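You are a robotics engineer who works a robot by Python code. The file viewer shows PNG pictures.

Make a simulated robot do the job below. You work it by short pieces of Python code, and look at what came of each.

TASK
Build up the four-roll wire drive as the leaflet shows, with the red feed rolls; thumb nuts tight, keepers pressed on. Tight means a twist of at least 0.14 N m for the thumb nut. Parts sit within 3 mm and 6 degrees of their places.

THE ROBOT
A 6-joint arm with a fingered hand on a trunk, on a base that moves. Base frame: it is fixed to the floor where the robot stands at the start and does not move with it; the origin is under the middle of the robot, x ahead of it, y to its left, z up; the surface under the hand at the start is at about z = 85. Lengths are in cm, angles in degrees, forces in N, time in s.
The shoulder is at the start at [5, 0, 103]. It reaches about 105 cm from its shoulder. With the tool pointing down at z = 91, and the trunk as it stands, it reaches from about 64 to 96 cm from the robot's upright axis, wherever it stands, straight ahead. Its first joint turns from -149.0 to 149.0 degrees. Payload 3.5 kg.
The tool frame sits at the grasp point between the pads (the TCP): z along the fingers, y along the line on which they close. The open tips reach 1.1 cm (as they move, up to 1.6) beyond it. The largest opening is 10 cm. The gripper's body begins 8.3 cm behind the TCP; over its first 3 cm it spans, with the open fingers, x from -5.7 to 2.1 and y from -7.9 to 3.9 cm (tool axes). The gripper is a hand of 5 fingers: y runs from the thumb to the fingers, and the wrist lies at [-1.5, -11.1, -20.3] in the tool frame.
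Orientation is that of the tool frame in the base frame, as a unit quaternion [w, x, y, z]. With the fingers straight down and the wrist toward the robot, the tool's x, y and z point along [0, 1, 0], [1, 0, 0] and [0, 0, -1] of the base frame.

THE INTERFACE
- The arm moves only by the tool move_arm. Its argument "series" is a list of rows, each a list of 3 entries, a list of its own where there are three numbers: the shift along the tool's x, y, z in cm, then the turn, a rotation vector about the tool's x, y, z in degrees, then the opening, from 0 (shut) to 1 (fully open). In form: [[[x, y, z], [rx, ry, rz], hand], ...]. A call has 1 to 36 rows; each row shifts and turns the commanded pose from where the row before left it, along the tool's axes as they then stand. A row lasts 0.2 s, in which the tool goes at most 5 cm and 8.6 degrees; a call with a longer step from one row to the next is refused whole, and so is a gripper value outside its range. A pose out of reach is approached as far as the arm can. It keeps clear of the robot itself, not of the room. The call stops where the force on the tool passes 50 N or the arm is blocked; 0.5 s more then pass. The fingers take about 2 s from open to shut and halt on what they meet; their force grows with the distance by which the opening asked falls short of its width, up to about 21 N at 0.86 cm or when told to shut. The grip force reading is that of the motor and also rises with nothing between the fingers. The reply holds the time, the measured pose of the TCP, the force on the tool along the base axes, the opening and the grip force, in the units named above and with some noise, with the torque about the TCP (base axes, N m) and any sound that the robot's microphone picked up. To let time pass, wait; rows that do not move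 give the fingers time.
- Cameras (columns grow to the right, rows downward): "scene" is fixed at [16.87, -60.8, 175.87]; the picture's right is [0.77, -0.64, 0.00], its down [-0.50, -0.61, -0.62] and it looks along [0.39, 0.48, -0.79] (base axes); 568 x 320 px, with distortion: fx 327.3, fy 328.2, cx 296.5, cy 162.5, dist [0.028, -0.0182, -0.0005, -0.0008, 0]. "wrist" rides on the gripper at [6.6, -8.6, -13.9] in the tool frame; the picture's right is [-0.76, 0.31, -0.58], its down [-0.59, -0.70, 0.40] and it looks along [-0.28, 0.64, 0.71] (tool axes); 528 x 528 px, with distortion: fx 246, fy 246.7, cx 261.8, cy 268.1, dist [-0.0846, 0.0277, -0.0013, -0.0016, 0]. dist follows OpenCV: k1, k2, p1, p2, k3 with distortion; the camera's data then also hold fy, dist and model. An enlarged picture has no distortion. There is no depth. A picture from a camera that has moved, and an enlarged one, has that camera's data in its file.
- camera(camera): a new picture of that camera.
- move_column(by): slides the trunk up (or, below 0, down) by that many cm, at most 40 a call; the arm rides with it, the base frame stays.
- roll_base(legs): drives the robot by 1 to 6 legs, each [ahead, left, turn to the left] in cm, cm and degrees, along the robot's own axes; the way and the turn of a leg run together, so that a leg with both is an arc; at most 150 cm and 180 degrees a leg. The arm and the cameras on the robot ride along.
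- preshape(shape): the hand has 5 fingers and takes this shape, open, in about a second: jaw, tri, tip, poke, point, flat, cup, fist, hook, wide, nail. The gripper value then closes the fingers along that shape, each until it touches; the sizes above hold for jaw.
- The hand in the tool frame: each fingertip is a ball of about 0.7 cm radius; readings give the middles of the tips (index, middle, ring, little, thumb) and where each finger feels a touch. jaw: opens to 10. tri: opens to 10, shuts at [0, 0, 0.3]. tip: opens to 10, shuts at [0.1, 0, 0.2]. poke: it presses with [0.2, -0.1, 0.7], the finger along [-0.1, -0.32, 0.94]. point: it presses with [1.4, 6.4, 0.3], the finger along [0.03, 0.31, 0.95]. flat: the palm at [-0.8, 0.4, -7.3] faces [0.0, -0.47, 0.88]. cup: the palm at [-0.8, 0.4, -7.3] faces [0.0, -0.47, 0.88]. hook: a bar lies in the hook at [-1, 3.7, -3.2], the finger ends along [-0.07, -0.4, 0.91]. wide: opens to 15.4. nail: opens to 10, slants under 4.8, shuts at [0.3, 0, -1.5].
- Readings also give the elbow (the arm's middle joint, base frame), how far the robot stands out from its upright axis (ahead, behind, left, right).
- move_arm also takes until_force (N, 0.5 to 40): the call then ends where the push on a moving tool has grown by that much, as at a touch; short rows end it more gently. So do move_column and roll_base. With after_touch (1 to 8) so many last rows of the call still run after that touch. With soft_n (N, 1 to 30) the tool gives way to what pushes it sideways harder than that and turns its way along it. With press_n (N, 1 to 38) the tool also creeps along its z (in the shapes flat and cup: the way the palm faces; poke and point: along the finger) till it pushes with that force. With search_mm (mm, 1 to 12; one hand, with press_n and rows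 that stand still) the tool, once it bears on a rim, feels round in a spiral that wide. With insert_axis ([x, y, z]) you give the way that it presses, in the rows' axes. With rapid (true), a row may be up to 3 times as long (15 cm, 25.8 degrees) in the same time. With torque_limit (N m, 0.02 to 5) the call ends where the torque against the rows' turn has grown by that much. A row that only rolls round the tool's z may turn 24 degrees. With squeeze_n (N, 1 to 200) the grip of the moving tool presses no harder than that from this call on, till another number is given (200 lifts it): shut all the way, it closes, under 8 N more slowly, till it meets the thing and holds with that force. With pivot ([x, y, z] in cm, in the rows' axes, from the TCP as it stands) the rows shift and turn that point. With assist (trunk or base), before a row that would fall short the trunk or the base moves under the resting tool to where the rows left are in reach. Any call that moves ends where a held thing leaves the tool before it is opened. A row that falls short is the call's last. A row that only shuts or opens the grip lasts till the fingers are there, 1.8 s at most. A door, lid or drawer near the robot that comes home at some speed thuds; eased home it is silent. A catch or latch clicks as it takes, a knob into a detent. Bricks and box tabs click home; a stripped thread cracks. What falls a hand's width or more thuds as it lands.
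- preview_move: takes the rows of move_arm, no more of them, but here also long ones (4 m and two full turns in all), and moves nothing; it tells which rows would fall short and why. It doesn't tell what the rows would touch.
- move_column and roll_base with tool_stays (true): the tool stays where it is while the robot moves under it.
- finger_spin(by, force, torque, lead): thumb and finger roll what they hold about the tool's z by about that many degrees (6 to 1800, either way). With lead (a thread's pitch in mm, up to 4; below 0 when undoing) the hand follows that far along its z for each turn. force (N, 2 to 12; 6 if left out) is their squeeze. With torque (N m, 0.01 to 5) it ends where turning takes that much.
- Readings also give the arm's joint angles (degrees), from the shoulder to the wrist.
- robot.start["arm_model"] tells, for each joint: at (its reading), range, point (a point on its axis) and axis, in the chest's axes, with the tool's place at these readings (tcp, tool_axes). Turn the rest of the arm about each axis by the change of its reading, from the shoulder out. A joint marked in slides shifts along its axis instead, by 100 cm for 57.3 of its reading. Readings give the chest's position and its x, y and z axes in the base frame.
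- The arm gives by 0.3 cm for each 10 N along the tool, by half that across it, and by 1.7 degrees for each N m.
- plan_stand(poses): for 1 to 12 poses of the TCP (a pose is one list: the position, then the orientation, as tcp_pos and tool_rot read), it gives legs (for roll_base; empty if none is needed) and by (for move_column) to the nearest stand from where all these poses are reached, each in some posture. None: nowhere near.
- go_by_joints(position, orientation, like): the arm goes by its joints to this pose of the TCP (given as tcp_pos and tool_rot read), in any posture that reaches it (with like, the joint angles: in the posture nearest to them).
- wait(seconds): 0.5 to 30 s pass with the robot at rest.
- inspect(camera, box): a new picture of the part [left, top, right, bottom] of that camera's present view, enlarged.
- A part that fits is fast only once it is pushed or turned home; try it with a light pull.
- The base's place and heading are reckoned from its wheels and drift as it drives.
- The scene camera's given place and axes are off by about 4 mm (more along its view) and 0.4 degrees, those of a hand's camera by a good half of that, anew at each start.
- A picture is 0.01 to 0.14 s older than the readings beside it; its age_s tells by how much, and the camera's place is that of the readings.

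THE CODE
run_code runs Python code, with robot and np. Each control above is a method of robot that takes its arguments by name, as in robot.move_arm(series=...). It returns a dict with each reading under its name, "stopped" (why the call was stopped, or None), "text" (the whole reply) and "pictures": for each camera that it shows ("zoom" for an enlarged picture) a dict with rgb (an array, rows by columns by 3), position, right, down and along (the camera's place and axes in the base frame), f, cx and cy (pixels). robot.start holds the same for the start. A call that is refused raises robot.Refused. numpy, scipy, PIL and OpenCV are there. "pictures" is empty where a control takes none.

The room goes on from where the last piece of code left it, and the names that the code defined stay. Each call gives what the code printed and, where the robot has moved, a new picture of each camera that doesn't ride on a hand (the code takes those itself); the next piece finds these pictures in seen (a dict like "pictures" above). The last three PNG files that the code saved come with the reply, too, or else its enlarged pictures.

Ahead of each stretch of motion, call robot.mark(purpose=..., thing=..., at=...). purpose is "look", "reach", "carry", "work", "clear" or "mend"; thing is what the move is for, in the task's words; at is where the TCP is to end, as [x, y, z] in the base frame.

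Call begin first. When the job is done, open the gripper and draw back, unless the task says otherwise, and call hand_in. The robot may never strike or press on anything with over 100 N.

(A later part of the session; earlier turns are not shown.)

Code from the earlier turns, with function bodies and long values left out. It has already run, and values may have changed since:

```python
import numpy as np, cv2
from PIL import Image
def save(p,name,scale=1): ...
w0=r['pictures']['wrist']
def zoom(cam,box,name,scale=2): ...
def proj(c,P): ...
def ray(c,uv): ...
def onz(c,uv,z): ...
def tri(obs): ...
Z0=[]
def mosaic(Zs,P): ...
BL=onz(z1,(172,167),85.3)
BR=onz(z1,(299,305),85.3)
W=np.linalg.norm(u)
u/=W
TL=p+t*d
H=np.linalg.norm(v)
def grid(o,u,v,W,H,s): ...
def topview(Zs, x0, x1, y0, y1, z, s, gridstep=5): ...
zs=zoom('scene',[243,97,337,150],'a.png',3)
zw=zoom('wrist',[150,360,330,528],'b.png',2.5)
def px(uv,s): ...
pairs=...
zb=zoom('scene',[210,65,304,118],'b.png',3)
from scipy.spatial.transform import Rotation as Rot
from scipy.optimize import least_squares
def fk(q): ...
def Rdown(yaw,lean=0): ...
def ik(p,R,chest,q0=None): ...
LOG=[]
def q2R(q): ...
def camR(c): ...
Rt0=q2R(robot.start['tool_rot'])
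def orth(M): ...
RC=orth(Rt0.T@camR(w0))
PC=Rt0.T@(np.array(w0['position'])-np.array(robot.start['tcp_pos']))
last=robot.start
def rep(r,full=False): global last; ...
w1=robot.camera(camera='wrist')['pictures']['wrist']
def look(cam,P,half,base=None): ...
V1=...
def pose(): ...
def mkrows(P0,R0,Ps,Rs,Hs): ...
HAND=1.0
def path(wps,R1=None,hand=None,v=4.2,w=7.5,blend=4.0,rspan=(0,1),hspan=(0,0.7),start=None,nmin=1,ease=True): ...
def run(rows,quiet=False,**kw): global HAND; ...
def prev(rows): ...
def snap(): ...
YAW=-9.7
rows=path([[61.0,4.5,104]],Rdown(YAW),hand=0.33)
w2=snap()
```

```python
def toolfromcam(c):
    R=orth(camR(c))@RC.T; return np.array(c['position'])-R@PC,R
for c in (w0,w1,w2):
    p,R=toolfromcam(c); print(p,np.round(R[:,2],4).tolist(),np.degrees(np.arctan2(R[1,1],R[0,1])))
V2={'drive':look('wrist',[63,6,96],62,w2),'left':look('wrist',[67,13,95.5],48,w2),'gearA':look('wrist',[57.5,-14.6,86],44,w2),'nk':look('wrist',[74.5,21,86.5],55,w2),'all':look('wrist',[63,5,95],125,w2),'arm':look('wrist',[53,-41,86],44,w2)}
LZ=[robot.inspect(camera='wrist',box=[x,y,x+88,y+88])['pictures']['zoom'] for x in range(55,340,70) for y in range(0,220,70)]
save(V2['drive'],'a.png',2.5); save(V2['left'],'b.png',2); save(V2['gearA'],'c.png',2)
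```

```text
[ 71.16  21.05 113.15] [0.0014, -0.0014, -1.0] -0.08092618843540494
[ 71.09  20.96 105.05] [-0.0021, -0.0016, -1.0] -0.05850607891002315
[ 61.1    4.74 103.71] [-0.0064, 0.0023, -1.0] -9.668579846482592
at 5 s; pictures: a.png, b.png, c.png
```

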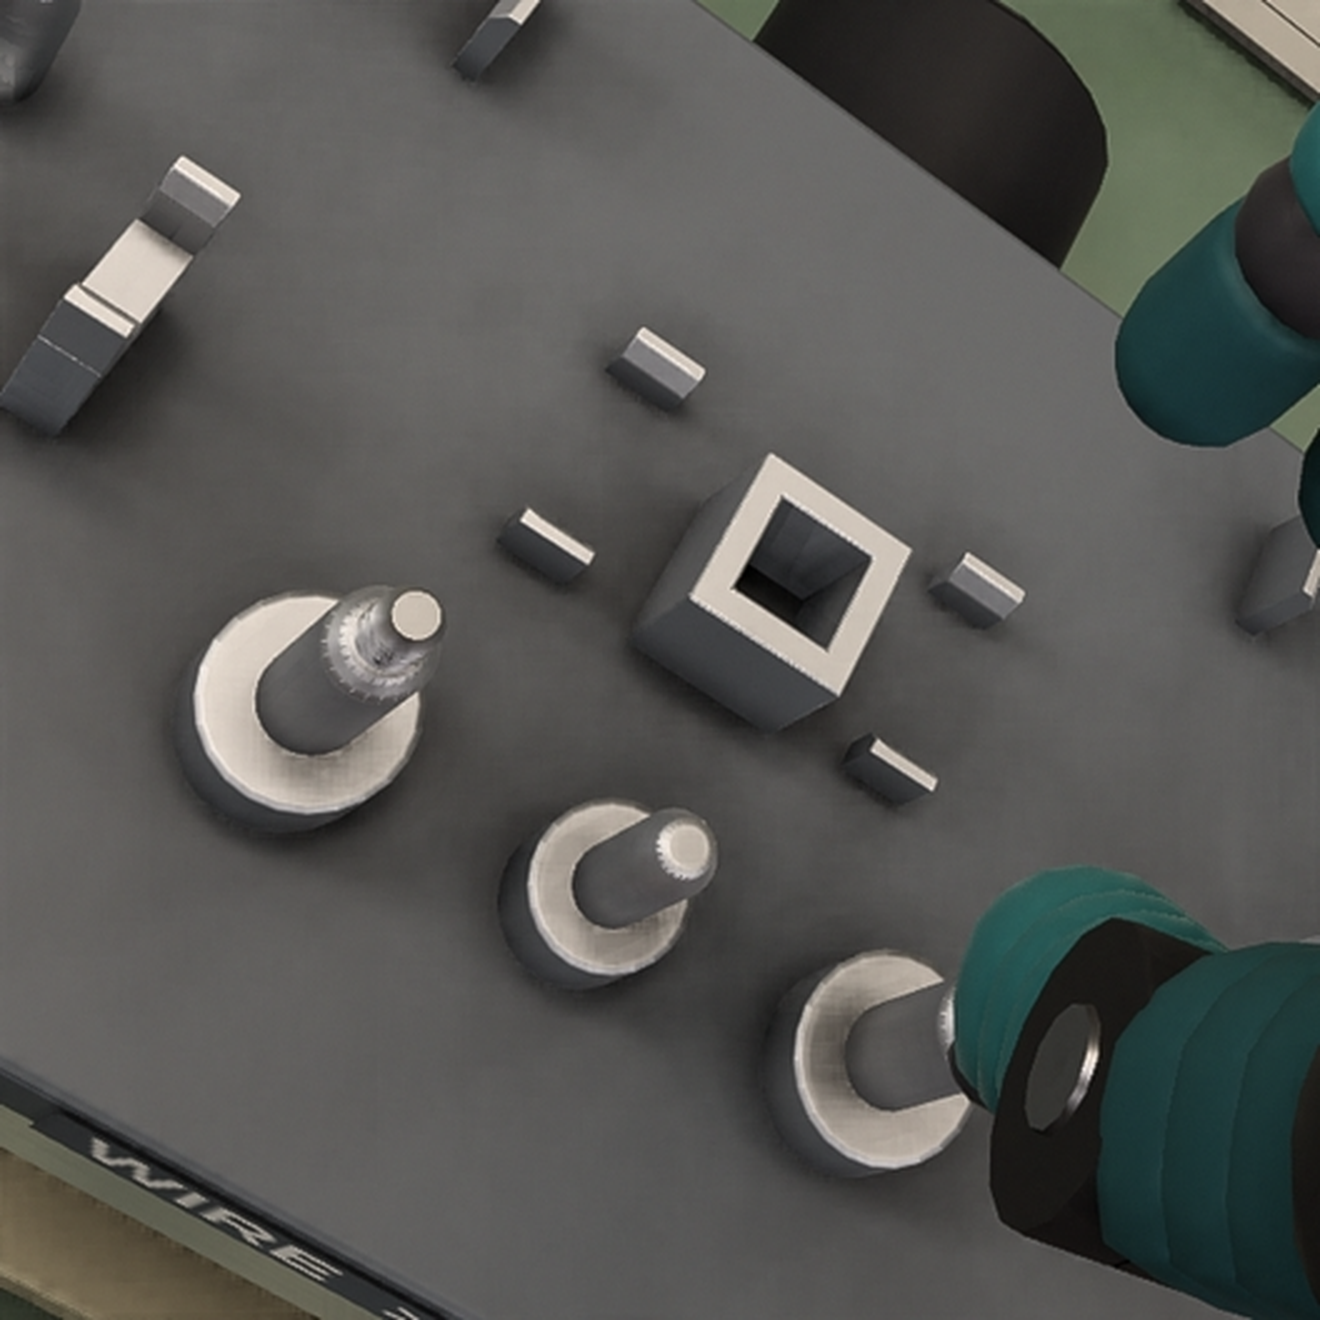

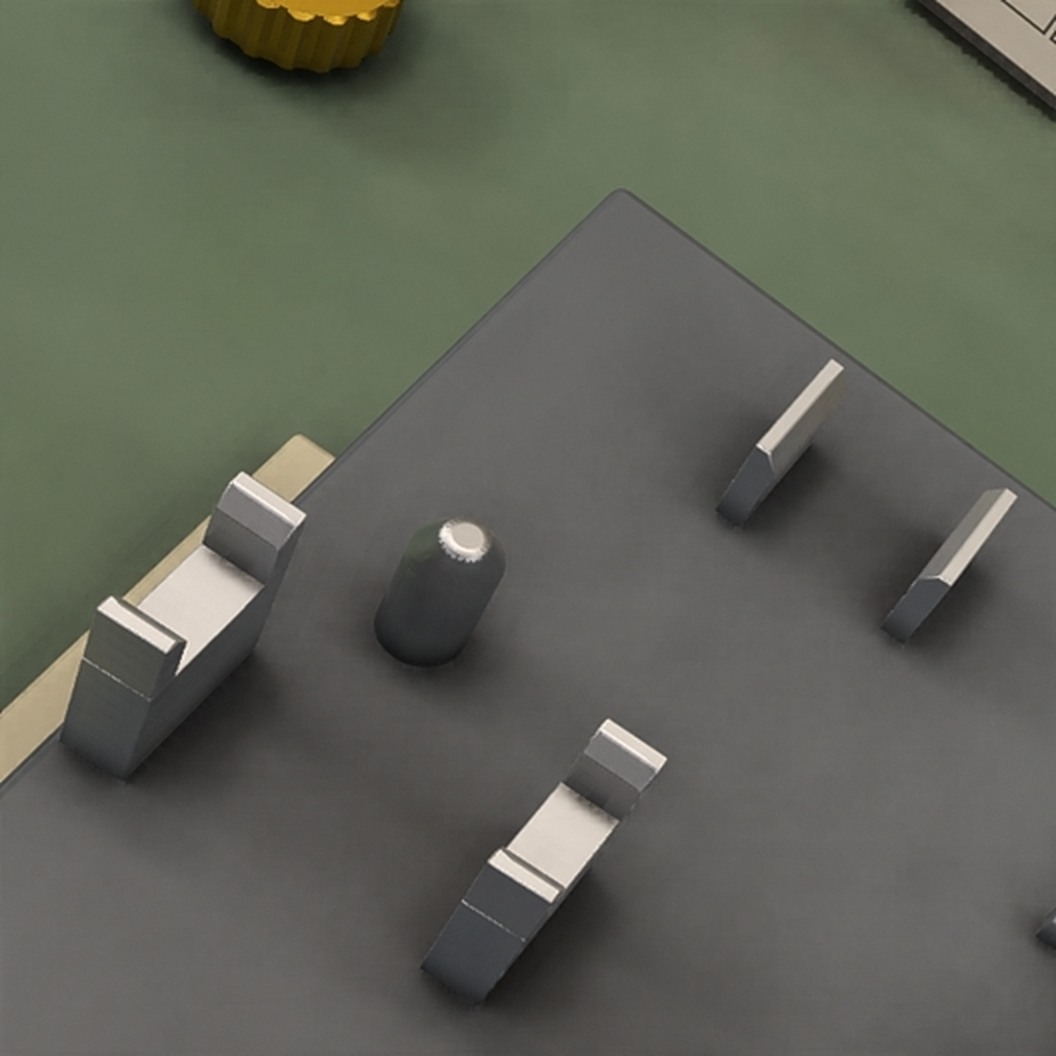

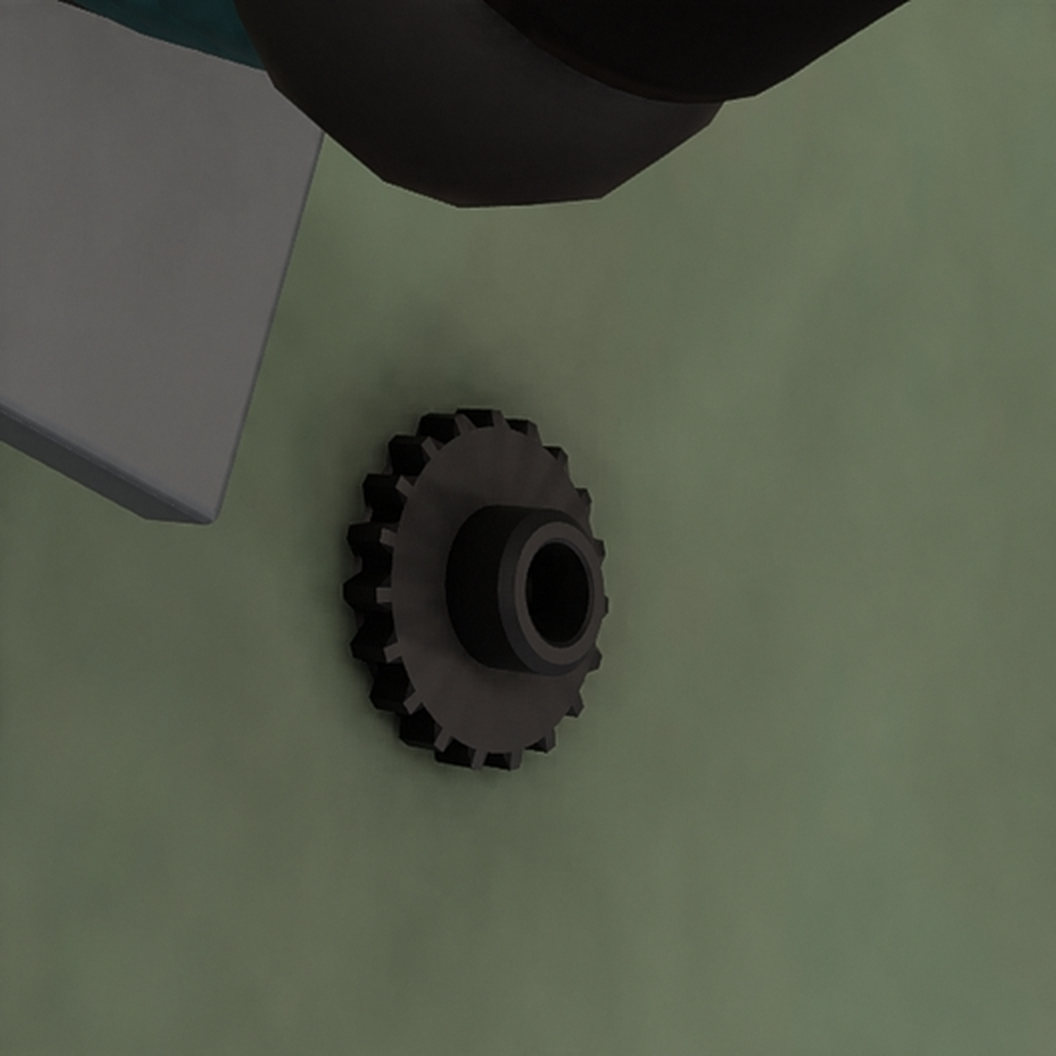

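```python
A=[]
for i in range(6):
    r=robot.wait(seconds=0.5); c=snap(); p,R=toolfromcam(c); Rr=q2R(r['tool_rot'])
    print(np.array(r['tcp_pos']),r['tool_rot'],'|',np.array(c['position']),np.round(c['along'],4).tolist(),p,r['joint angles'],r['chest position'])
last=r
print(r['text'])
```

```text
[ 61.22   4.52 103.81] [-0.001, 0.764, 0.646, 0.0] | [ 53.82  12.62 117.66] [0.5827, -0.3854, -0.7154] [ 61.09   4.74 103.72] [-6.1, 122.4, 0.0, 3.3, -9.3, -86.7, 13.2] [-0.21, 0.08, 95.19]
[ 61.22   4.52 103.81] [-0.001, 0.764, 0.646, 0.0] | [ 53.82  12.62 117.66] [0.5827, -0.3854, -0.7154] [ 61.09   4.74 103.72] [-6.1, 122.4, 0.0, 3.3, -9.2, -86.7, 13.2] [-0.21, 0.08, 95.19]
[ 61.22   4.52 103.81] [-0.001, 0.764, 0.646, 0.0] | [ 53.82  12.62 117.66] [0.5827, -0.3854, -0.7154] [ 61.09   4.74 103.72] [-6.1, 122.4, 0.0, 3.3, -9.3, -86.7, 13.2] [-0.21, 0.08, 95.19]
[ 61.22   4.52 103.81] [-0.001, 0.764, 0.646, 0.0] | [ 53.82  12.62 117.66] [0.5827, -0.3853, -0.7155] [ 61.09   4.74 103.72] [-6.1, 122.4, 0.0, 3.3, -9.2, -86.7, 13.2] [-0.21, 0.08, 95.19]
[ 61.22   4.52 103.81] [-0.001, 0.764, 0.646, 0.0] | [ 53.82  12.62 117.66] [0.5827, -0.3854, -0.7155] [ 61.09   4.74 103.72] [-6.1, 122.4, 0.0, 3.3, -9.2, -86.7, 13.2] [-0.21, 0.08, 95.19]
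[ 61.22   4.52 103.81] [-0.001, 0.764, 0.646, 0.0] | [ 53.82  12.62 117.66] [0.5827, -0.3854, -0.7155] [ 61.09   4.74 103.72] [-6.1, 122.4, 0.0, 3.3, -9.2, -86.7, 13.2] [-0.21, 0.08, 95.19]
t: 8.0
tcp_pos: [61.22, 4.52, 103.81]
tool_rot: [-0.001, 0.764, 0.646, 0.0]
force: [-0.2, 0.7, -0.2]
mean force: [0.37, 0.26, 0.2]
ft_torque: [-0.03, 0.02, -0.01]
gripper_width: 3.2
gripper_force: 0.1
shape: tri
fingertips: [[0.89, 2.37, 0.41], [-0.92, 2.38, 0.42], [-2.28, -1.8, -4.08], [-3.41, -1.58, -4.93], [0.01, -2.42, 0.24]]
joint angles: [-6.1, 122.4, 0.0, 3.3, -9.2, -86.7, 13.2]
elbow: [41.55, 4.08, 118.77]
trunk travel left (down, up): [-44.5, 26.5]
robot x, y, heading: [-0.08, -0.04, 0.0]
stands out: [66.9, 31.0, 31.0, 31.0]
chest position: [-0.21, 0.08, 95.19]
chest axes: [[1.0, 0.0, 0.0008], [0.0, 1.0, -0.0008], [-0.0008, 0.0008, 1.0]]
at 8 s; pictures: scene
```

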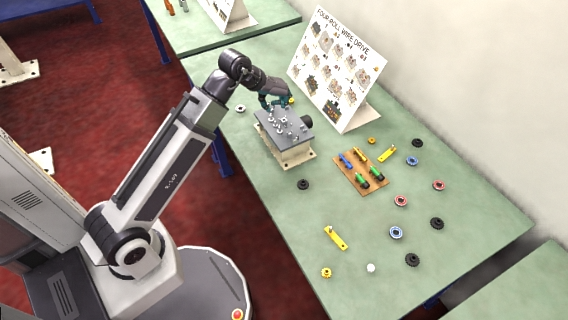

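```python
OBS=[] # (viewid, cam, name, uv)
for k,(a,b) in pairs.items():
    if k.startswith('pl') or k.startswith('floor'): continue
    OBS+= [('S',zs,k,px(a,3)),(0,zw,k,px(b,2.5))]
for k,v in dict(studL=(683,1072),pinion=(824,1205),sockFL=(789,852),sockBL=(835,677),sockBR=(932,757),sockFR=(889,933),iFL=(817,836),iBL=(848,723),iBR=(905,772),iFR=(881,886),forkLo_f=(196,530),forkLo_b=(275,368),forkLi_f=(436,722),forkLi_b=(500,555),stopLb=(740,530),stopLf=(670,756),stopRb=(962,720),stopRf=(908,952),wallLi=(675,183),wallRi=(1203,657),wallRo=(1301,743),forkRi_b=(1277,1196)).items(): OBS.append((1,V1['drive'],k,px(v,2.5)))
for k,v in dict(studL=(415,614),pinion=(684,850),sockFL=(693,597),sockBL=(772,455),sockBR=(911,550),sockFR=(837,695),iFL=(734,588),iBL=(783,496),iBR=(872,557),iFR=(827,648),forkLi_f=(99,311),forkLi_b=(209,180),stopLb=(672,352),stopLf=(558,535),stopRb=(995,577),stopRf=(904,763)).items(): OBS.append((2,V2['drive'],k,px(v,2.5)))
for k,v in dict(pivL=(466,537),forkLo_f=(142,625),forkLo_b=(270,498),forkLi_f=(524,875),forkLi_b=(635,742),wallLo=(800,407),wallLi=(976,537)).items(): OBS.append((2,V2['left'],k,px(v,2)))
D0=dict(x=61.47,y=5.24,z=94.27,yaw=-9.7,us=3.2,hs=3.6,hp=2.55,up=8.8,vp=3.8,hv=1.9,s=0.88,si=0.56,vs=3.45,hso=1.65,ufo=10.0,ufi=6.6,vw=1.9,df=0.76,hf=2.65,ust=2.1,vst=3.8,dst=1.17,hst=0.77,uw=7.6,dw=1.0,vwl=7.4,hw=1.4)
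def feats(d):
    F={'studL':(-d['us'],0,d['hs']),'studR':(d['us'],0,d['hs']),'pinion':(0,0,d['hp']),'pivL':(-d['up'],d['vp'],d['hv']),'pivR':(d['up'],d['vp'],d['hv'])}
    for n,a in (('L',-1),('R',1)):
        for m,b in (('F',-1),('B',1)):
            F['sock'+m+n]=(a*d['s'],d['vs']+b*d['s'],d['hso']); F['i'+m+n]=(a*d['si'],d['vs']+b*d['si'],d['hso'])
            F['fork'+n+'o_'+m.lower()]=(a*d['ufo'],d['vw']+b*d['df'],d['hf']); F['fork'+n+'i_'+m.lower()]=(a*d['ufi'],d['vw']+b*d['df'],d['hf'])
            F['stop'+n+m.lower()]=(a*d['ust'],d['vst']+b*d['dst'],d['hst'])
        F['wall'+n+'i']=(a*(d['uw']-d['dw']),d['vwl'],d['hw']);F['wall'+n+'o']=(a*(d['uw']+d['dw']),d['vwl'],d['hw'])
    return F
def d2w(d,P):
    a=np.radians(d['yaw']); M=np.array([[np.sin(a),np.cos(a),0],[-np.cos(a),np.sin(a),0],[0,0,1]])
    return np.asarray(P,float)@M.T+np.array([d['x'],d['y'],d['z']])
def w2d(d,P):
    a=np.radians(d['yaw']); M=np.array([[np.sin(a),np.cos(a),0],[-np.cos(a),np.sin(a),0],[0,0,1]])
    return (np.asarray(P,float)-np.array([d['x'],d['y'],d['z']]))@M
def adj(c,dx):
    "camera moved by dx (own axes: cm, deg)"
    R=orth(camR(c)); R2=R@Rot.from_rotvec(np.radians(dx[3:6])).as_matrix()
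    o=dict(c); o['position']=np.array(c['position'])+R@dx[:3]; o['right'],o['down'],o['along']=R2.T
    return o
keys=[k for k in D0 if k!='hso']
def unpack(x):
    d=dict(D0); d.update(zip(keys,x[:len(keys)])); n=len(keys)
    return d,x[n:n+6],x[n+6:n+12],x[n+12:].reshape(-1,6)
def res(x):
    d,ds,dm,dv=unpack(x);F=feats(d);out=[]
    for vid,c,k,uv in OBS:
        cc=adj(c,ds if vid=='S' else dm+dv[vid]); out+=list((proj(cc,d2w(d,F[k]))-uv)/0.5)
    out+=list(ds/[.4,.4,.6,.4,.4,.4])+list(dm/[.2,.2,.2,.25,.25,.25])+list((dv/[.08,.08,.08,.12,.12,.12]).ravel())
    return np.array(out)
x0=np.r_[[D0[k] for k in keys],np.zeros(12+18)]
s=least_squares(res,x0,loss='soft_l1'); D,ds,dm,dv=unpack(s.x)
print({k:round(float(v),3) for k,v in D.items()}); print(ds,dm,dv,sep='\n'); rr=res(s.x)[:2*len(OBS)].reshape(-1,2)*0.5
print(np.sqrt((rr**2).mean()),[(o[0],o[2],r_) for o,r_ in zip(OBS,rr) if np.abs(r_).max()>0.8])
C=np.linalg.inv(s.jac.T@s.jac); print(np.sqrt(np.diag(C))[:8])
L2=mosaic(LZ,grid(TL,u,v if np.ndim(v) and len(v)==3 else (BL-TL)/H,np.float64(W),H,50)) if False else mosaic(LZ,grid(TL,(BR-BL)/np.linalg.norm(BR-BL),(BL-TL)/np.linalg.norm(BL-TL),42.2,30.6,60))
Image.fromarray(L2[1130:,:]).crop((500,0,2532,706)).save('a.png')
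Image.fromarray(L2[650:1300,1400:]).resize((1698,975),Image.LANCZOS).save('b.png')
```

```text
{'x': 61.339, 'y': 5.201, 'z': 94.122, 'yaw': -9.823, 'us': 3.213, 'hs': 3.599, 'hp': 2.506, 'up': 8.807, 'vp': 3.788, 'hv': 1.934, 's': 0.867, 'si': 0.55, 'vs': 3.31, 'hso': 1.65, 'ufo': 9.991, 'ufi': 6.602, 'vw': 1.913, 'df': 0.762, 'hf': 2.629, 'ust': 2.104, 'vst': 3.814, 'dst': 1.182, 'hst': 0.761, 'uw': 6.408, 'dw': 1.051, 'vwl': 7.399, 'hw': 1.426}
[-0.23  0.07  0.34 -0.08 -0.05  0.14]
[ 0.06 -0.1   0.04  0.02  0.09  0.  ]
[[-0.04  0.04  0.   -0.05 -0.02  0.03]
 [-0.03 -0.08 -0.03  0.   -0.01  0.01]
 [ 0.2   0.01  0.04  0.05  0.06 -0.04]]
0.447191268939207 [('S', 'sockFR', array([-0.87, -0.58])), (0, 'forkRi_b', array([ 1.14, -0.12])), (0, 'forkRo_f', array([-0.94,  0.04])), (0, 'wallRo', array([1.37, 1.31])), (1, 'studL', array([-0.12,  1.15])), (1, 'iBR', array([0.82, 0.64])), (1, 'wallLi', array([-2.09, -0.05])), (2, 'sockFR', array([ 0.55, -0.85])), (2, 'forkLo_f', array([-0.96, -0.39])), (2, 'forkLi_b', array([-0.75,  0.85]))]
[0.24 0.22 0.25 0.19 0.02 0.02 0.02 0.04]
at 8 s; pictures: b.png
```

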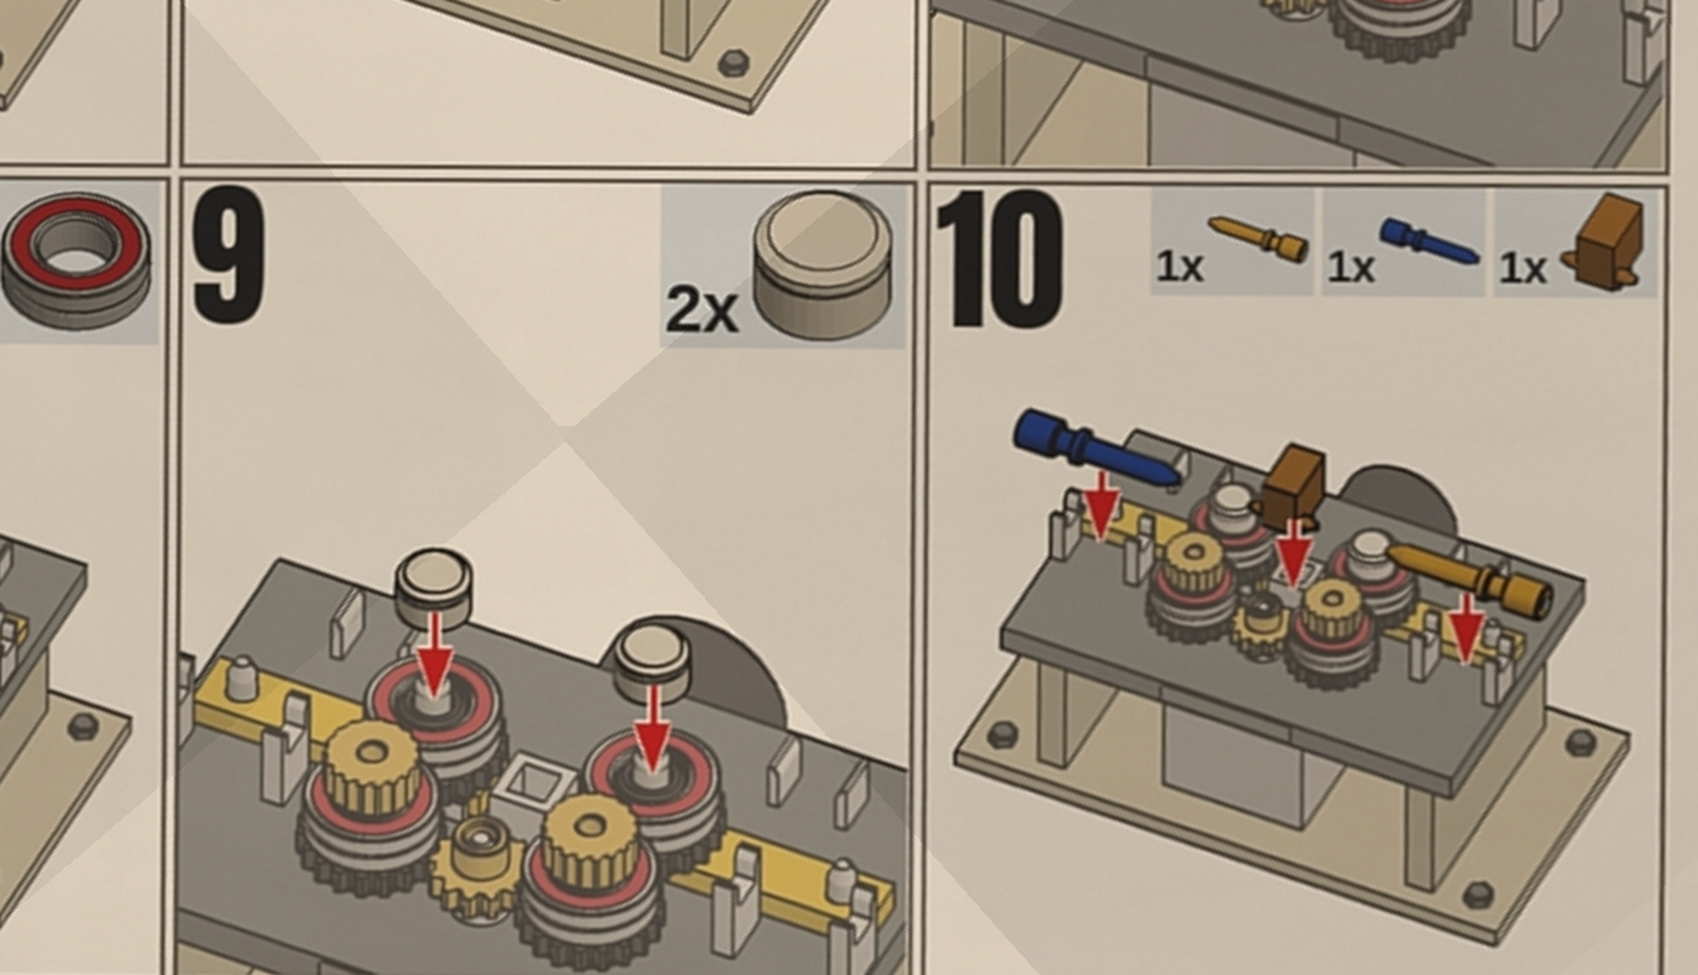

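```python
from scipy.ndimage import map_coordinates, gaussian_filter
def seg(a,b,n=None,step=0.08,m=0.12):
    a=np.array(a,float);b=np.array(b,float);L=np.linalg.norm(b-a)
    if n is None: n=6
    t=np.linspace(m,1-m,n)[:,None]; return a+t*(b-a),np.tile((b-a)/L,(n,1))
def circ(c,r,n=48,a0=0,a1=360,ax=None):
    a=np.radians(np.linspace(a0,a1,n,endpoint=(a1-a0)<360))
    P=np.stack([np.cos(a),np.sin(a),0*a],1);T=np.stack([-np.sin(a),np.cos(a),0*a],1)
    return np.array(c,float)+r*P,T
def rect(c,hu,hv,n=(6,6),sides='FRBL'):
    u,v,z=c; A,B,Cc,E=(u-hu,v-hv,z),(u+hu,v-hv,z),(u+hu,v+hv,z),(u-hu,v+hv,z)
    o={'F':(A,B,n[0]),'R':(B,Cc,n[1]),'B':(Cc,E,n[0]),'L':(E,A,n[1])}
    L=[seg(*o[s]) for s in sides]; return np.vstack([l[0] for l in L]),np.vstack([l[1] for l in L])
# curves run counter-clockwise seen from above; pol=+1: inside brighter, -1: inside darker, 0: any
def gray(c,ch=None):
    key='_g'+str(ch)
    if key not in c:
        im=np.asarray(c['rgb']).astype(np.float32)
        g=im.mean(2) if ch is None else im@np.array(ch,np.float32)
        c[key]=gaussian_filter(g,0.7)
    return c[key]
def handmask(c):
    if '_m' not in c:
        im=gaussian_filter(np.asarray(c['rgb']).astype(np.float32),(1,1,0))
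        m=((im[...,1]+im[...,2])/2>im[...,0]*1.45+6)&(np.abs(im[...,1]-im[...,2])<0.3*im[...,1])
        c['_m']=cv2.dilate(m.astype(np.uint8),np.ones((7,7),np.uint8))>0
    return c['_m']
def findedges(c0,c,P,T,pol,rng,thr=4,ch=None):
    uv=proj(c,P);t=proj(c,P+T*0.01)-uv;t/=np.linalg.norm(t,axis=1,keepdims=True)+1e-12
    nrm=np.stack([t[:,1],-t[:,0]],1)   # points inward for ccw curves seen from above
    s=np.arange(-rng,rng+.01,0.25);g=gray(c0,ch);h,w=g.shape
    X=uv[:,None,:]+nrm[:,None,:]*s[None,:,None]
    I=sum(map_coordinates(g,[(X+t[:,None,:]*k)[...,1],(X+t[:,None,:]*k)[...,0]],order=1,mode='nearest') for k in (-1,0,1))/3
    G=(np.roll(I,-3,1)-np.roll(I,3,1))/1.5;G[:,:3]=0;G[:,-3:]=0
    G=np.where(pol[:,None]==0,np.abs(G),G*pol[:,None])
    k=(G*np.exp(-0.5*(s/(rng*0.9))**2)).argmax(1);i=np.arange(len(k));gm=G[i,k]
    ok=(gm>thr)&(k>3)&(k<len(s)-4)&(uv[:,0]>3)&(uv[:,0]<w-4)&(uv[:,1]>3)&(uv[:,1]<h-4)
    kk=np.clip(k,4,len(s)-5);Wd=np.stack([np.clip(G[i,kk+j]-0.6*gm,0,None) for j in range(-4,5)],1)+1e-9
    off=s[kk]+0.25*(Wd*np.arange(-4,5)).sum(1)/Wd.sum(1)
    E=uv+nrm*off[:,None]
    ok&=~handmask(c0)[np.clip(E[:,1].round().astype(int),0,h-1),np.clip(E[:,0].round().astype(int),0,w-1)]
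    return E,nrm,ok
def efit(x0,fn,prior=None,rngs=(10,6,3,2.5),thr=4,sig=0.5):
    "fn(x)-> list of (picture, camera, P, T, pol[, ch])"
    x=np.array(x0,float)
    for rng in rngs:
        M=[findedges(it[0],it[1],it[2],it[3],it[4],rng if len(it)<7 else max(2,rng*it[6]),thr,it[5] if len(it)>5 else None) for it in fn(x)]
        def r(x):
            o=[(((proj(it[1],it[2])-E)*n).sum(1)[ok])/sig for it,(E,n,ok) in zip(fn(x),M)]
            return np.concatenate(o+([prior(x)] if prior else []))
        npr=len(prior(x)) if prior else 0
        def loss(z):
            fs=max(1.0,rng/3)**2; rho=np.stack([fs*np.log1p(z/fs),1/(1+z/fs),-1/fs/(1+z/fs)**2])
            if npr: rho[0,-npr:]=z[-npr:];rho[1,-npr:]=1;rho[2,-npr:]=0
            return rho
        s=least_squares(r,x,loss=loss,max_nfev=40); x=s.x
    e=r(x); e=e[:len(e)-npr]*sig
    try: sd=np.sqrt(np.diag(np.linalg.inv(s.jac.T@s.jac)))
    except Exception: sd=x*np.nan
    return x,dict(n=len(e),inl=int((np.abs(e)<1).sum()),med=float(np.median(np.abs(e))) if len(e) else -1,sd=sd,M=M,items=fn(x))
def overlay(info,pic,name,scale=2,extra=None,crop=None,bright=1):
    im=np.clip(np.asarray(pic['rgb']).astype(np.float32)*bright,0,255).astype(np.uint8)
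    im=cv2.resize(im,None,fx=scale,fy=scale,interpolation=cv2.INTER_CUBIC)
    for it,(E,n,ok) in zip(info['items'],info['M']):
        if it[0] is not pic: continue
        uv=proj(it[1],it[2]);e=np.abs(((uv-E)*n).sum(1))
        for p,o,ee in zip((uv+.5)*scale-.5,ok,e):
            if np.all(np.abs(p)<1e4): cv2.circle(im,(int(round(p[0]*16)),int(round(p[1]*16))),20,(0,255,0) if o and ee<1 else (255,0,255),-1,cv2.LINE_AA,4)
    if extra is not None:
        for p in (np.asarray(extra).reshape(-1,2)+.5)*scale-.5: cv2.drawMarker(im,(int(round(p[0])),int(round(p[1]))),(0,255,255),cv2.MARKER_CROSS,12,1)
    if crop: im=im[crop[1]:crop[3],crop[0]:crop[2]]
    if name: Image.fromarray(im).save(name)
    return im
D.update(us=3.2,up=8.8,vp=3.8,ufo=10.,ufi=6.6,vw=1.9,uw=6.4,vwl=7.4,vs=3.3,vst=3.8,ust=2.1)
D.update(rc=0.98,rp=0.73,hc=0.8,lf=0.3,hfl=1.7,dfl=0.57,wt=0.06,lst=0.4,lw=0.8,pu=10.35,pf=-3.9,pb=9.0,rt=0.2,rpt=0.2)
COVER=set()
def drive_curves(d):
    L=[]
    def add(pt,pol): L.append((pt[0],pt[1],np.full(len(pt[0]),pol)))
    if 'sock' not in COVER:
        add(rect((0,d['vs'],d['hso']),d['s'],d['s'],(10,10)),1); add(rect((0,d['vs'],d['hso']),d['si'],d['si'],(7,7)),-1)
    if 'pinion' not in COVER: add(circ((0,0,d['hc']),d['rp'],24),1)
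    for n,a in (('L',-1),('R',1)):
        if 'gear'+n not in COVER: add(circ((a*d['us'],0,d['hc']),d['rc'],32),1)
        if 'nut'+n not in COVER: add(circ((a*d['us'],0,d['hs']),d['rt'],12),1)
        if 'guide'+n not in COVER:
            for uf in (d['ufo'],d['ufi']):
                add(rect((a*uf,d['vw'],d['hfl']),d['lf'],d['dfl'],(3,6),'RL'),1)
                for b in (-1,1): add(rect((a*uf,d['vw']+b*d['df'],d['hf']),d['lf'],d['wt'],(4,1)),1)
        for b in (-1,1):
            if 'arm'+n not in COVER: add(rect((a*d['ust'],d['vst']+b*d['dst'],d['hst']),d['lst'],d['wt'],(4,1)),1)
            if 'unit'+n not in COVER: add(rect((a*d['uw']+b*d['dw'],d['vwl'],d['hw']),d['wt'],d['lw'],(1,8)),1)
    P=np.vstack([l[0] for l in L]);T=np.vstack([l[1] for l in L]);pol=np.concatenate([l[2] for l in L])
    return d2w(d,P),d2w(d,T)-d2w(d,[0,0,0]),pol
views=[('S',zs),(0,zw),(1,V1['drive']),(2,V2['drive']),(2,V2['left'])]
keys=['x','y','z','yaw','hs','s','si','df','hf','dst','hst','dw','hw','rc','rp','hc','lf','hfl','dfl','wt','lst','lw','rt','vwl','vs']
Dn=dict(D)
def unpack(x):
    d=dict(Dn); d.update(zip(keys,x[:len(keys)])); n=len(keys)
    return d,x[n:n+6],x[n+6:n+12],x[n+12:].reshape(-1,6)
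def fn(x):
    d,ds,dm,dv=unpack(x);P,T,pol=drive_curves(d)
    return [(c,adj(c,ds if vid=='S' else dm+dv[vid]),P,T,pol) for vid,c in views]
def pr(x):
    d,ds,dm,dv=unpack(x)
    return np.r_[ds/[.4,.4,.6,.4,.4,.4],dm/[.2,.2,.2,.25,.25,.25],(dv/[.1,.1,.1,.12,.12,.12]).ravel(),(x[:len(keys)]-[Dn[k] for k in keys])/0.5]
x0=np.r_[[D[k] for k in keys],ds,dm,dv.ravel()]
x,info=efit(x0,fn,pr,rngs=(5,3,2.5,2),thr=8)
D,ds,dm,dv=unpack(x)
print({k:round(float(v),3) for k,v in D.items()}); print(ds,dm,dv,sep='\n'); print(info['n'],info['inl'],info['med'])
overlay(info,V2['drive'],'a.png',2);overlay(info,zs,'b.png',2.5)
Image.fromarray(L2[1200:,500:]).resize((1624,508),Image.LANCZOS).save('c.png')
```

```text
{'x': 61.455, 'y': 5.241, 'z': 94.149, 'yaw': -9.87, 'us': 3.2, 'hs': 3.6, 'hp': 2.506, 'up': 8.8, 'vp': 3.8, 'hv': 1.934, 's': 0.89, 'si': 0.558, 'vs': 3.309, 'hso': 1.65, 'ufo': 10.0, 'ufi': 6.6, 'vw': 1.9, 'df': 0.763, 'hf': 2.655, 'ust': 2.1, 'vst': 3.8, 'dst': 1.182, 'hst': 0.79, 'uw': 6.4, 'dw': 1.061, 'vwl': 7.407, 'hw': 1.479, 'rc': 0.972, 'rp': 0.774, 'hc': 0.813, 'lf': 0.298, 'hfl': 1.745, 'dfl': 0.569, 'wt': 0.074, 'lst': 0.397, 'lw': 0.702, 'pu': 10.35, 'pf': -3.9, 'pb': 9.0, 'rt': 0.197, 'rpt': 0.2}
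[-0.23  0.2   0.66  0.06 -0.02  0.11]
[ 0.08 -0.12  0.01  0.22  0.26  0.16]
[[-0.07  0.05 -0.   -0.06 -0.06 -0.02]
 [-0.06 -0.08 -0.08  0.09  0.09  0.05]
 [ 0.15 -0.    0.08  0.03  0.03  0.  ]]
1416 1416 0.18293747952694892
at 8 s; pictures: a.png, b.png, c.png
```

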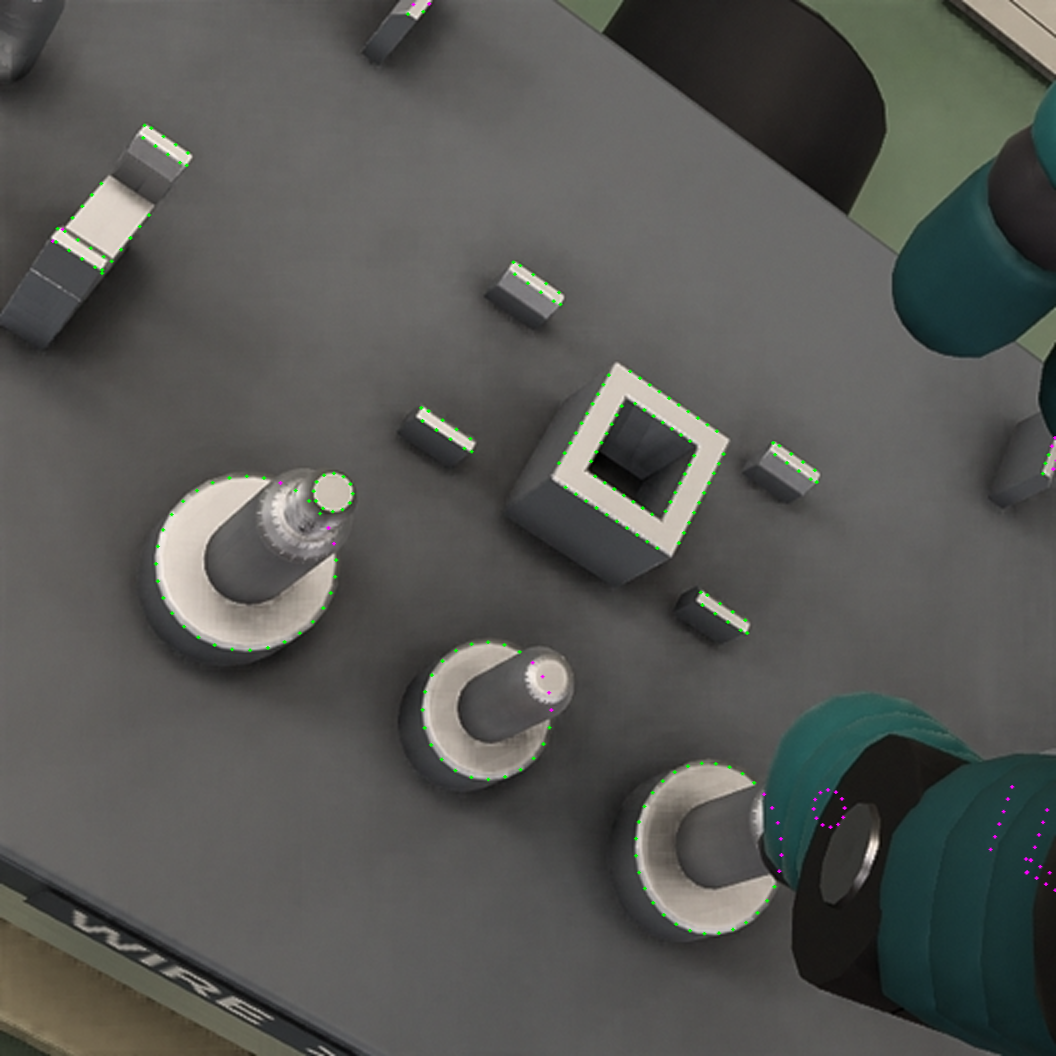

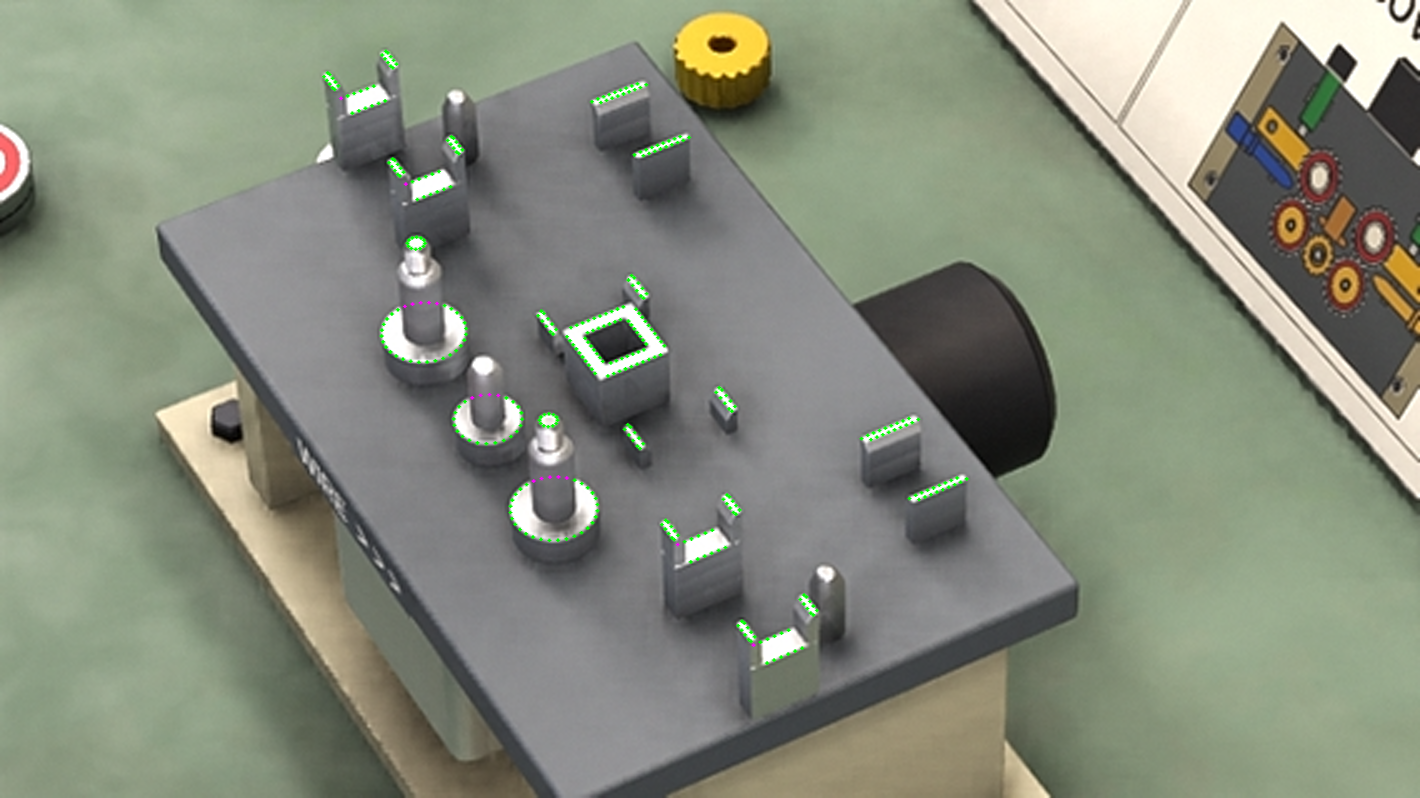

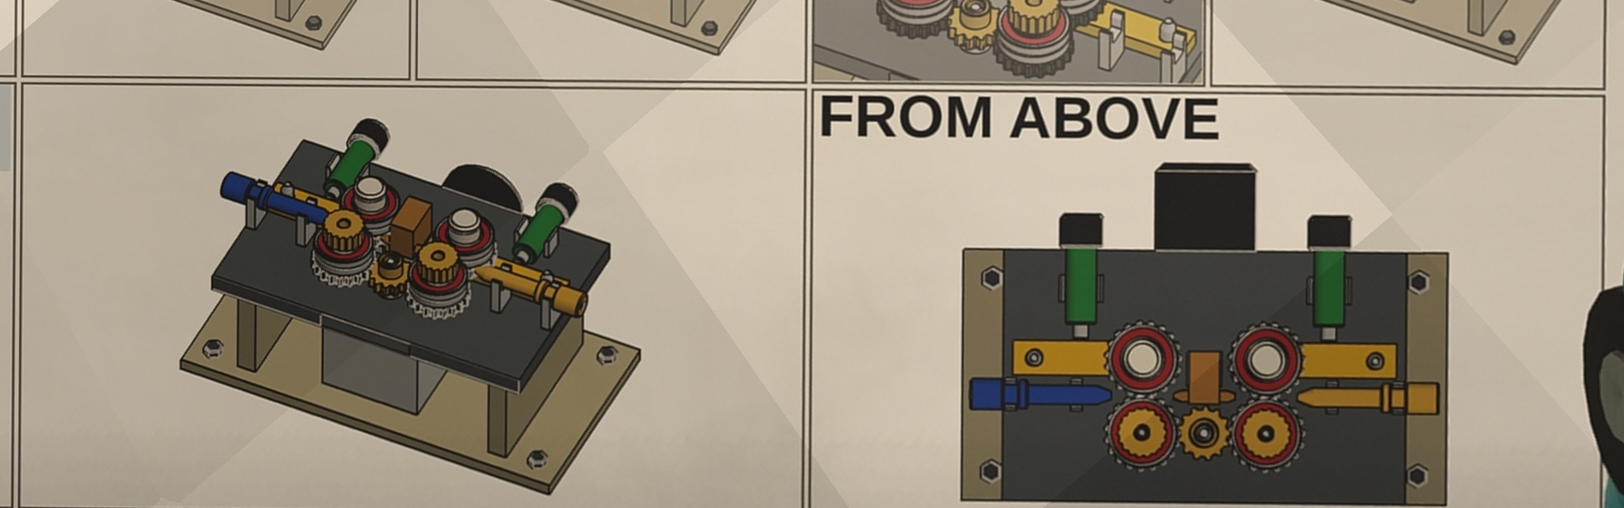

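```python
DS=ds.copy(); DM=dm.copy(); DV=dv.copy()
def SC(c): return adj(c,DS)
def rcurves(C,cam,spec,tilt=(0,0),Rb=None):
    "round part with its foot's middle at C; spec: (kind,r,h,pol[,half-arc])"
    Rt=Rot.from_rotvec(np.radians([tilt[0],tilt[1],0])).as_matrix()
    if Rb is not None: Rt=Rb@Rt
    dcam=Rt.T@(np.array(cam['position'])-C); az=np.degrees(np.arctan2(dcam[1],dcam[0])); L=[]
    for s in spec:
        k=s[0]
        if k=='top': P,T=circ((0,0,s[2]),s[1],max(20,int(s[1]*44))); pol=s[3]
        elif k in('near','far'):
            ha=s[4] if len(s)>4 else 75; a=az+(180 if k=='far' else 0)
            P,T=circ((0,0,s[2]),s[1],max(10,int(s[1]*44*ha/180)),a-ha,a+ha); pol=s[3]
        elif k=='side':
            dd=np.degrees(np.arccos(s[1]/np.hypot(*dcam[:2]))) if np.hypot(*dcam[:2])>s[1] else 0
            o=[]
            for sg in (1,-1):
                a=np.radians(az+sg*dd); p=np.array([np.cos(a),np.sin(a),0])*s[1]
                A,B=p+[0,0,s[2][0]],p+[0,0,s[2][1]]
                o.append(seg(A,B,8) if sg==1 else seg(B,A,8))
            P,T=np.vstack([o[0][0],o[1][0]]),np.vstack([o[0][1],o[1][1]]); pol=s[3]
        L.append((P,T,np.full(len(P),pol)))
    return np.vstack([l[0] for l in L])@Rt.T+C,np.vstack([l[1] for l in L])@Rt.T,np.concatenate([l[2] for l in L])
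def bestzoom(Zs,P):
    b=None
    for z in Zs:
        uv=proj(SC(z),P);h,w=z['rgb'].shape[:2];m=min(uv[0],w-uv[0],uv[1],h-uv[1])
        if b is None or m>b[0]: b=(m,z)
    return b[1]
def cropat(im,uv,half,scale):
    x,y=(np.array(uv)+.5)*scale; pad=cv2.copyMakeBorder(im,half,half,half,half,cv2.BORDER_CONSTANT)
    x=int(np.clip(x,0,im.shape[1]));y=int(np.clip(y,0,im.shape[0]))
    return pad[y:y+2*half,x:x+2*half]
def sheet(info,P,name,cm=3.2,size=520,bright=1):
    ims=[];done=[]
    for it in info['items']:
        if any(it[0] is d for d in done): continue
        done.append(it[0]); c=it[1]; Pm=it[2].mean(0) if P is None else P
        dist=(Pm-np.array(c['position']))@np.array(c['along']); sc=size/2/(cm*c['f']/dist)
        uv=proj(c,Pm); im=overlay(info,it[0],None,sc,bright=bright); ims.append(cropat(im,uv,size//2,sc))
    im=np.hstack(ims)
    if name: Image.fromarray(im).save(name)
    return im
W1=lambda c: adj(c,DM+DV[1]); W2=lambda c: adj(c,DM+DV[2])
# quick triangulation of the table height from base plate, block and rack corners
print('block foot',tri([(SC(zb),px((875,375),3)),(W1(V1['cg']),px((350,723),1.5))]))
print('block top',tri([(SC(zb),px((868,323),3)),(W1(V1['cg']),px((354,680),1.5))]))
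print('nut top',tri([(SC(zs),px((867,53),3)),(W1(V1['nk']),px((611,240),1.5))]))
zg=bestzoom(Z0,[57.5,-14.6,86]); 
print('gearA hub top',onz(W2(V2['gearA']),px((558,592),2),87.1), proj(SC(zg),onz(W2(V2['gearA']),px((558,592),2),87.1)))
save(zg,'a.png',2.5); save(V1['roll'],'b.png',1.5); save(V2['nk'],'c.png',2)
```

```text
block foot (array([75.16, 36.1 , 85.36]), [np.float64(0.03), np.float64(0.03)])
block top (array([75.14, 36.11, 86.88]), [np.float64(0.03), np.float64(0.03)])
nut top (array([79.27, 19.05, 86.77]), [np.float64(0.0), np.float64(0.0)])
gearA hub top [ 57.11 -14.82  87.1 ] [169.9   84.54]
at 8 s; pictures: a.png, b.png, c.png
```

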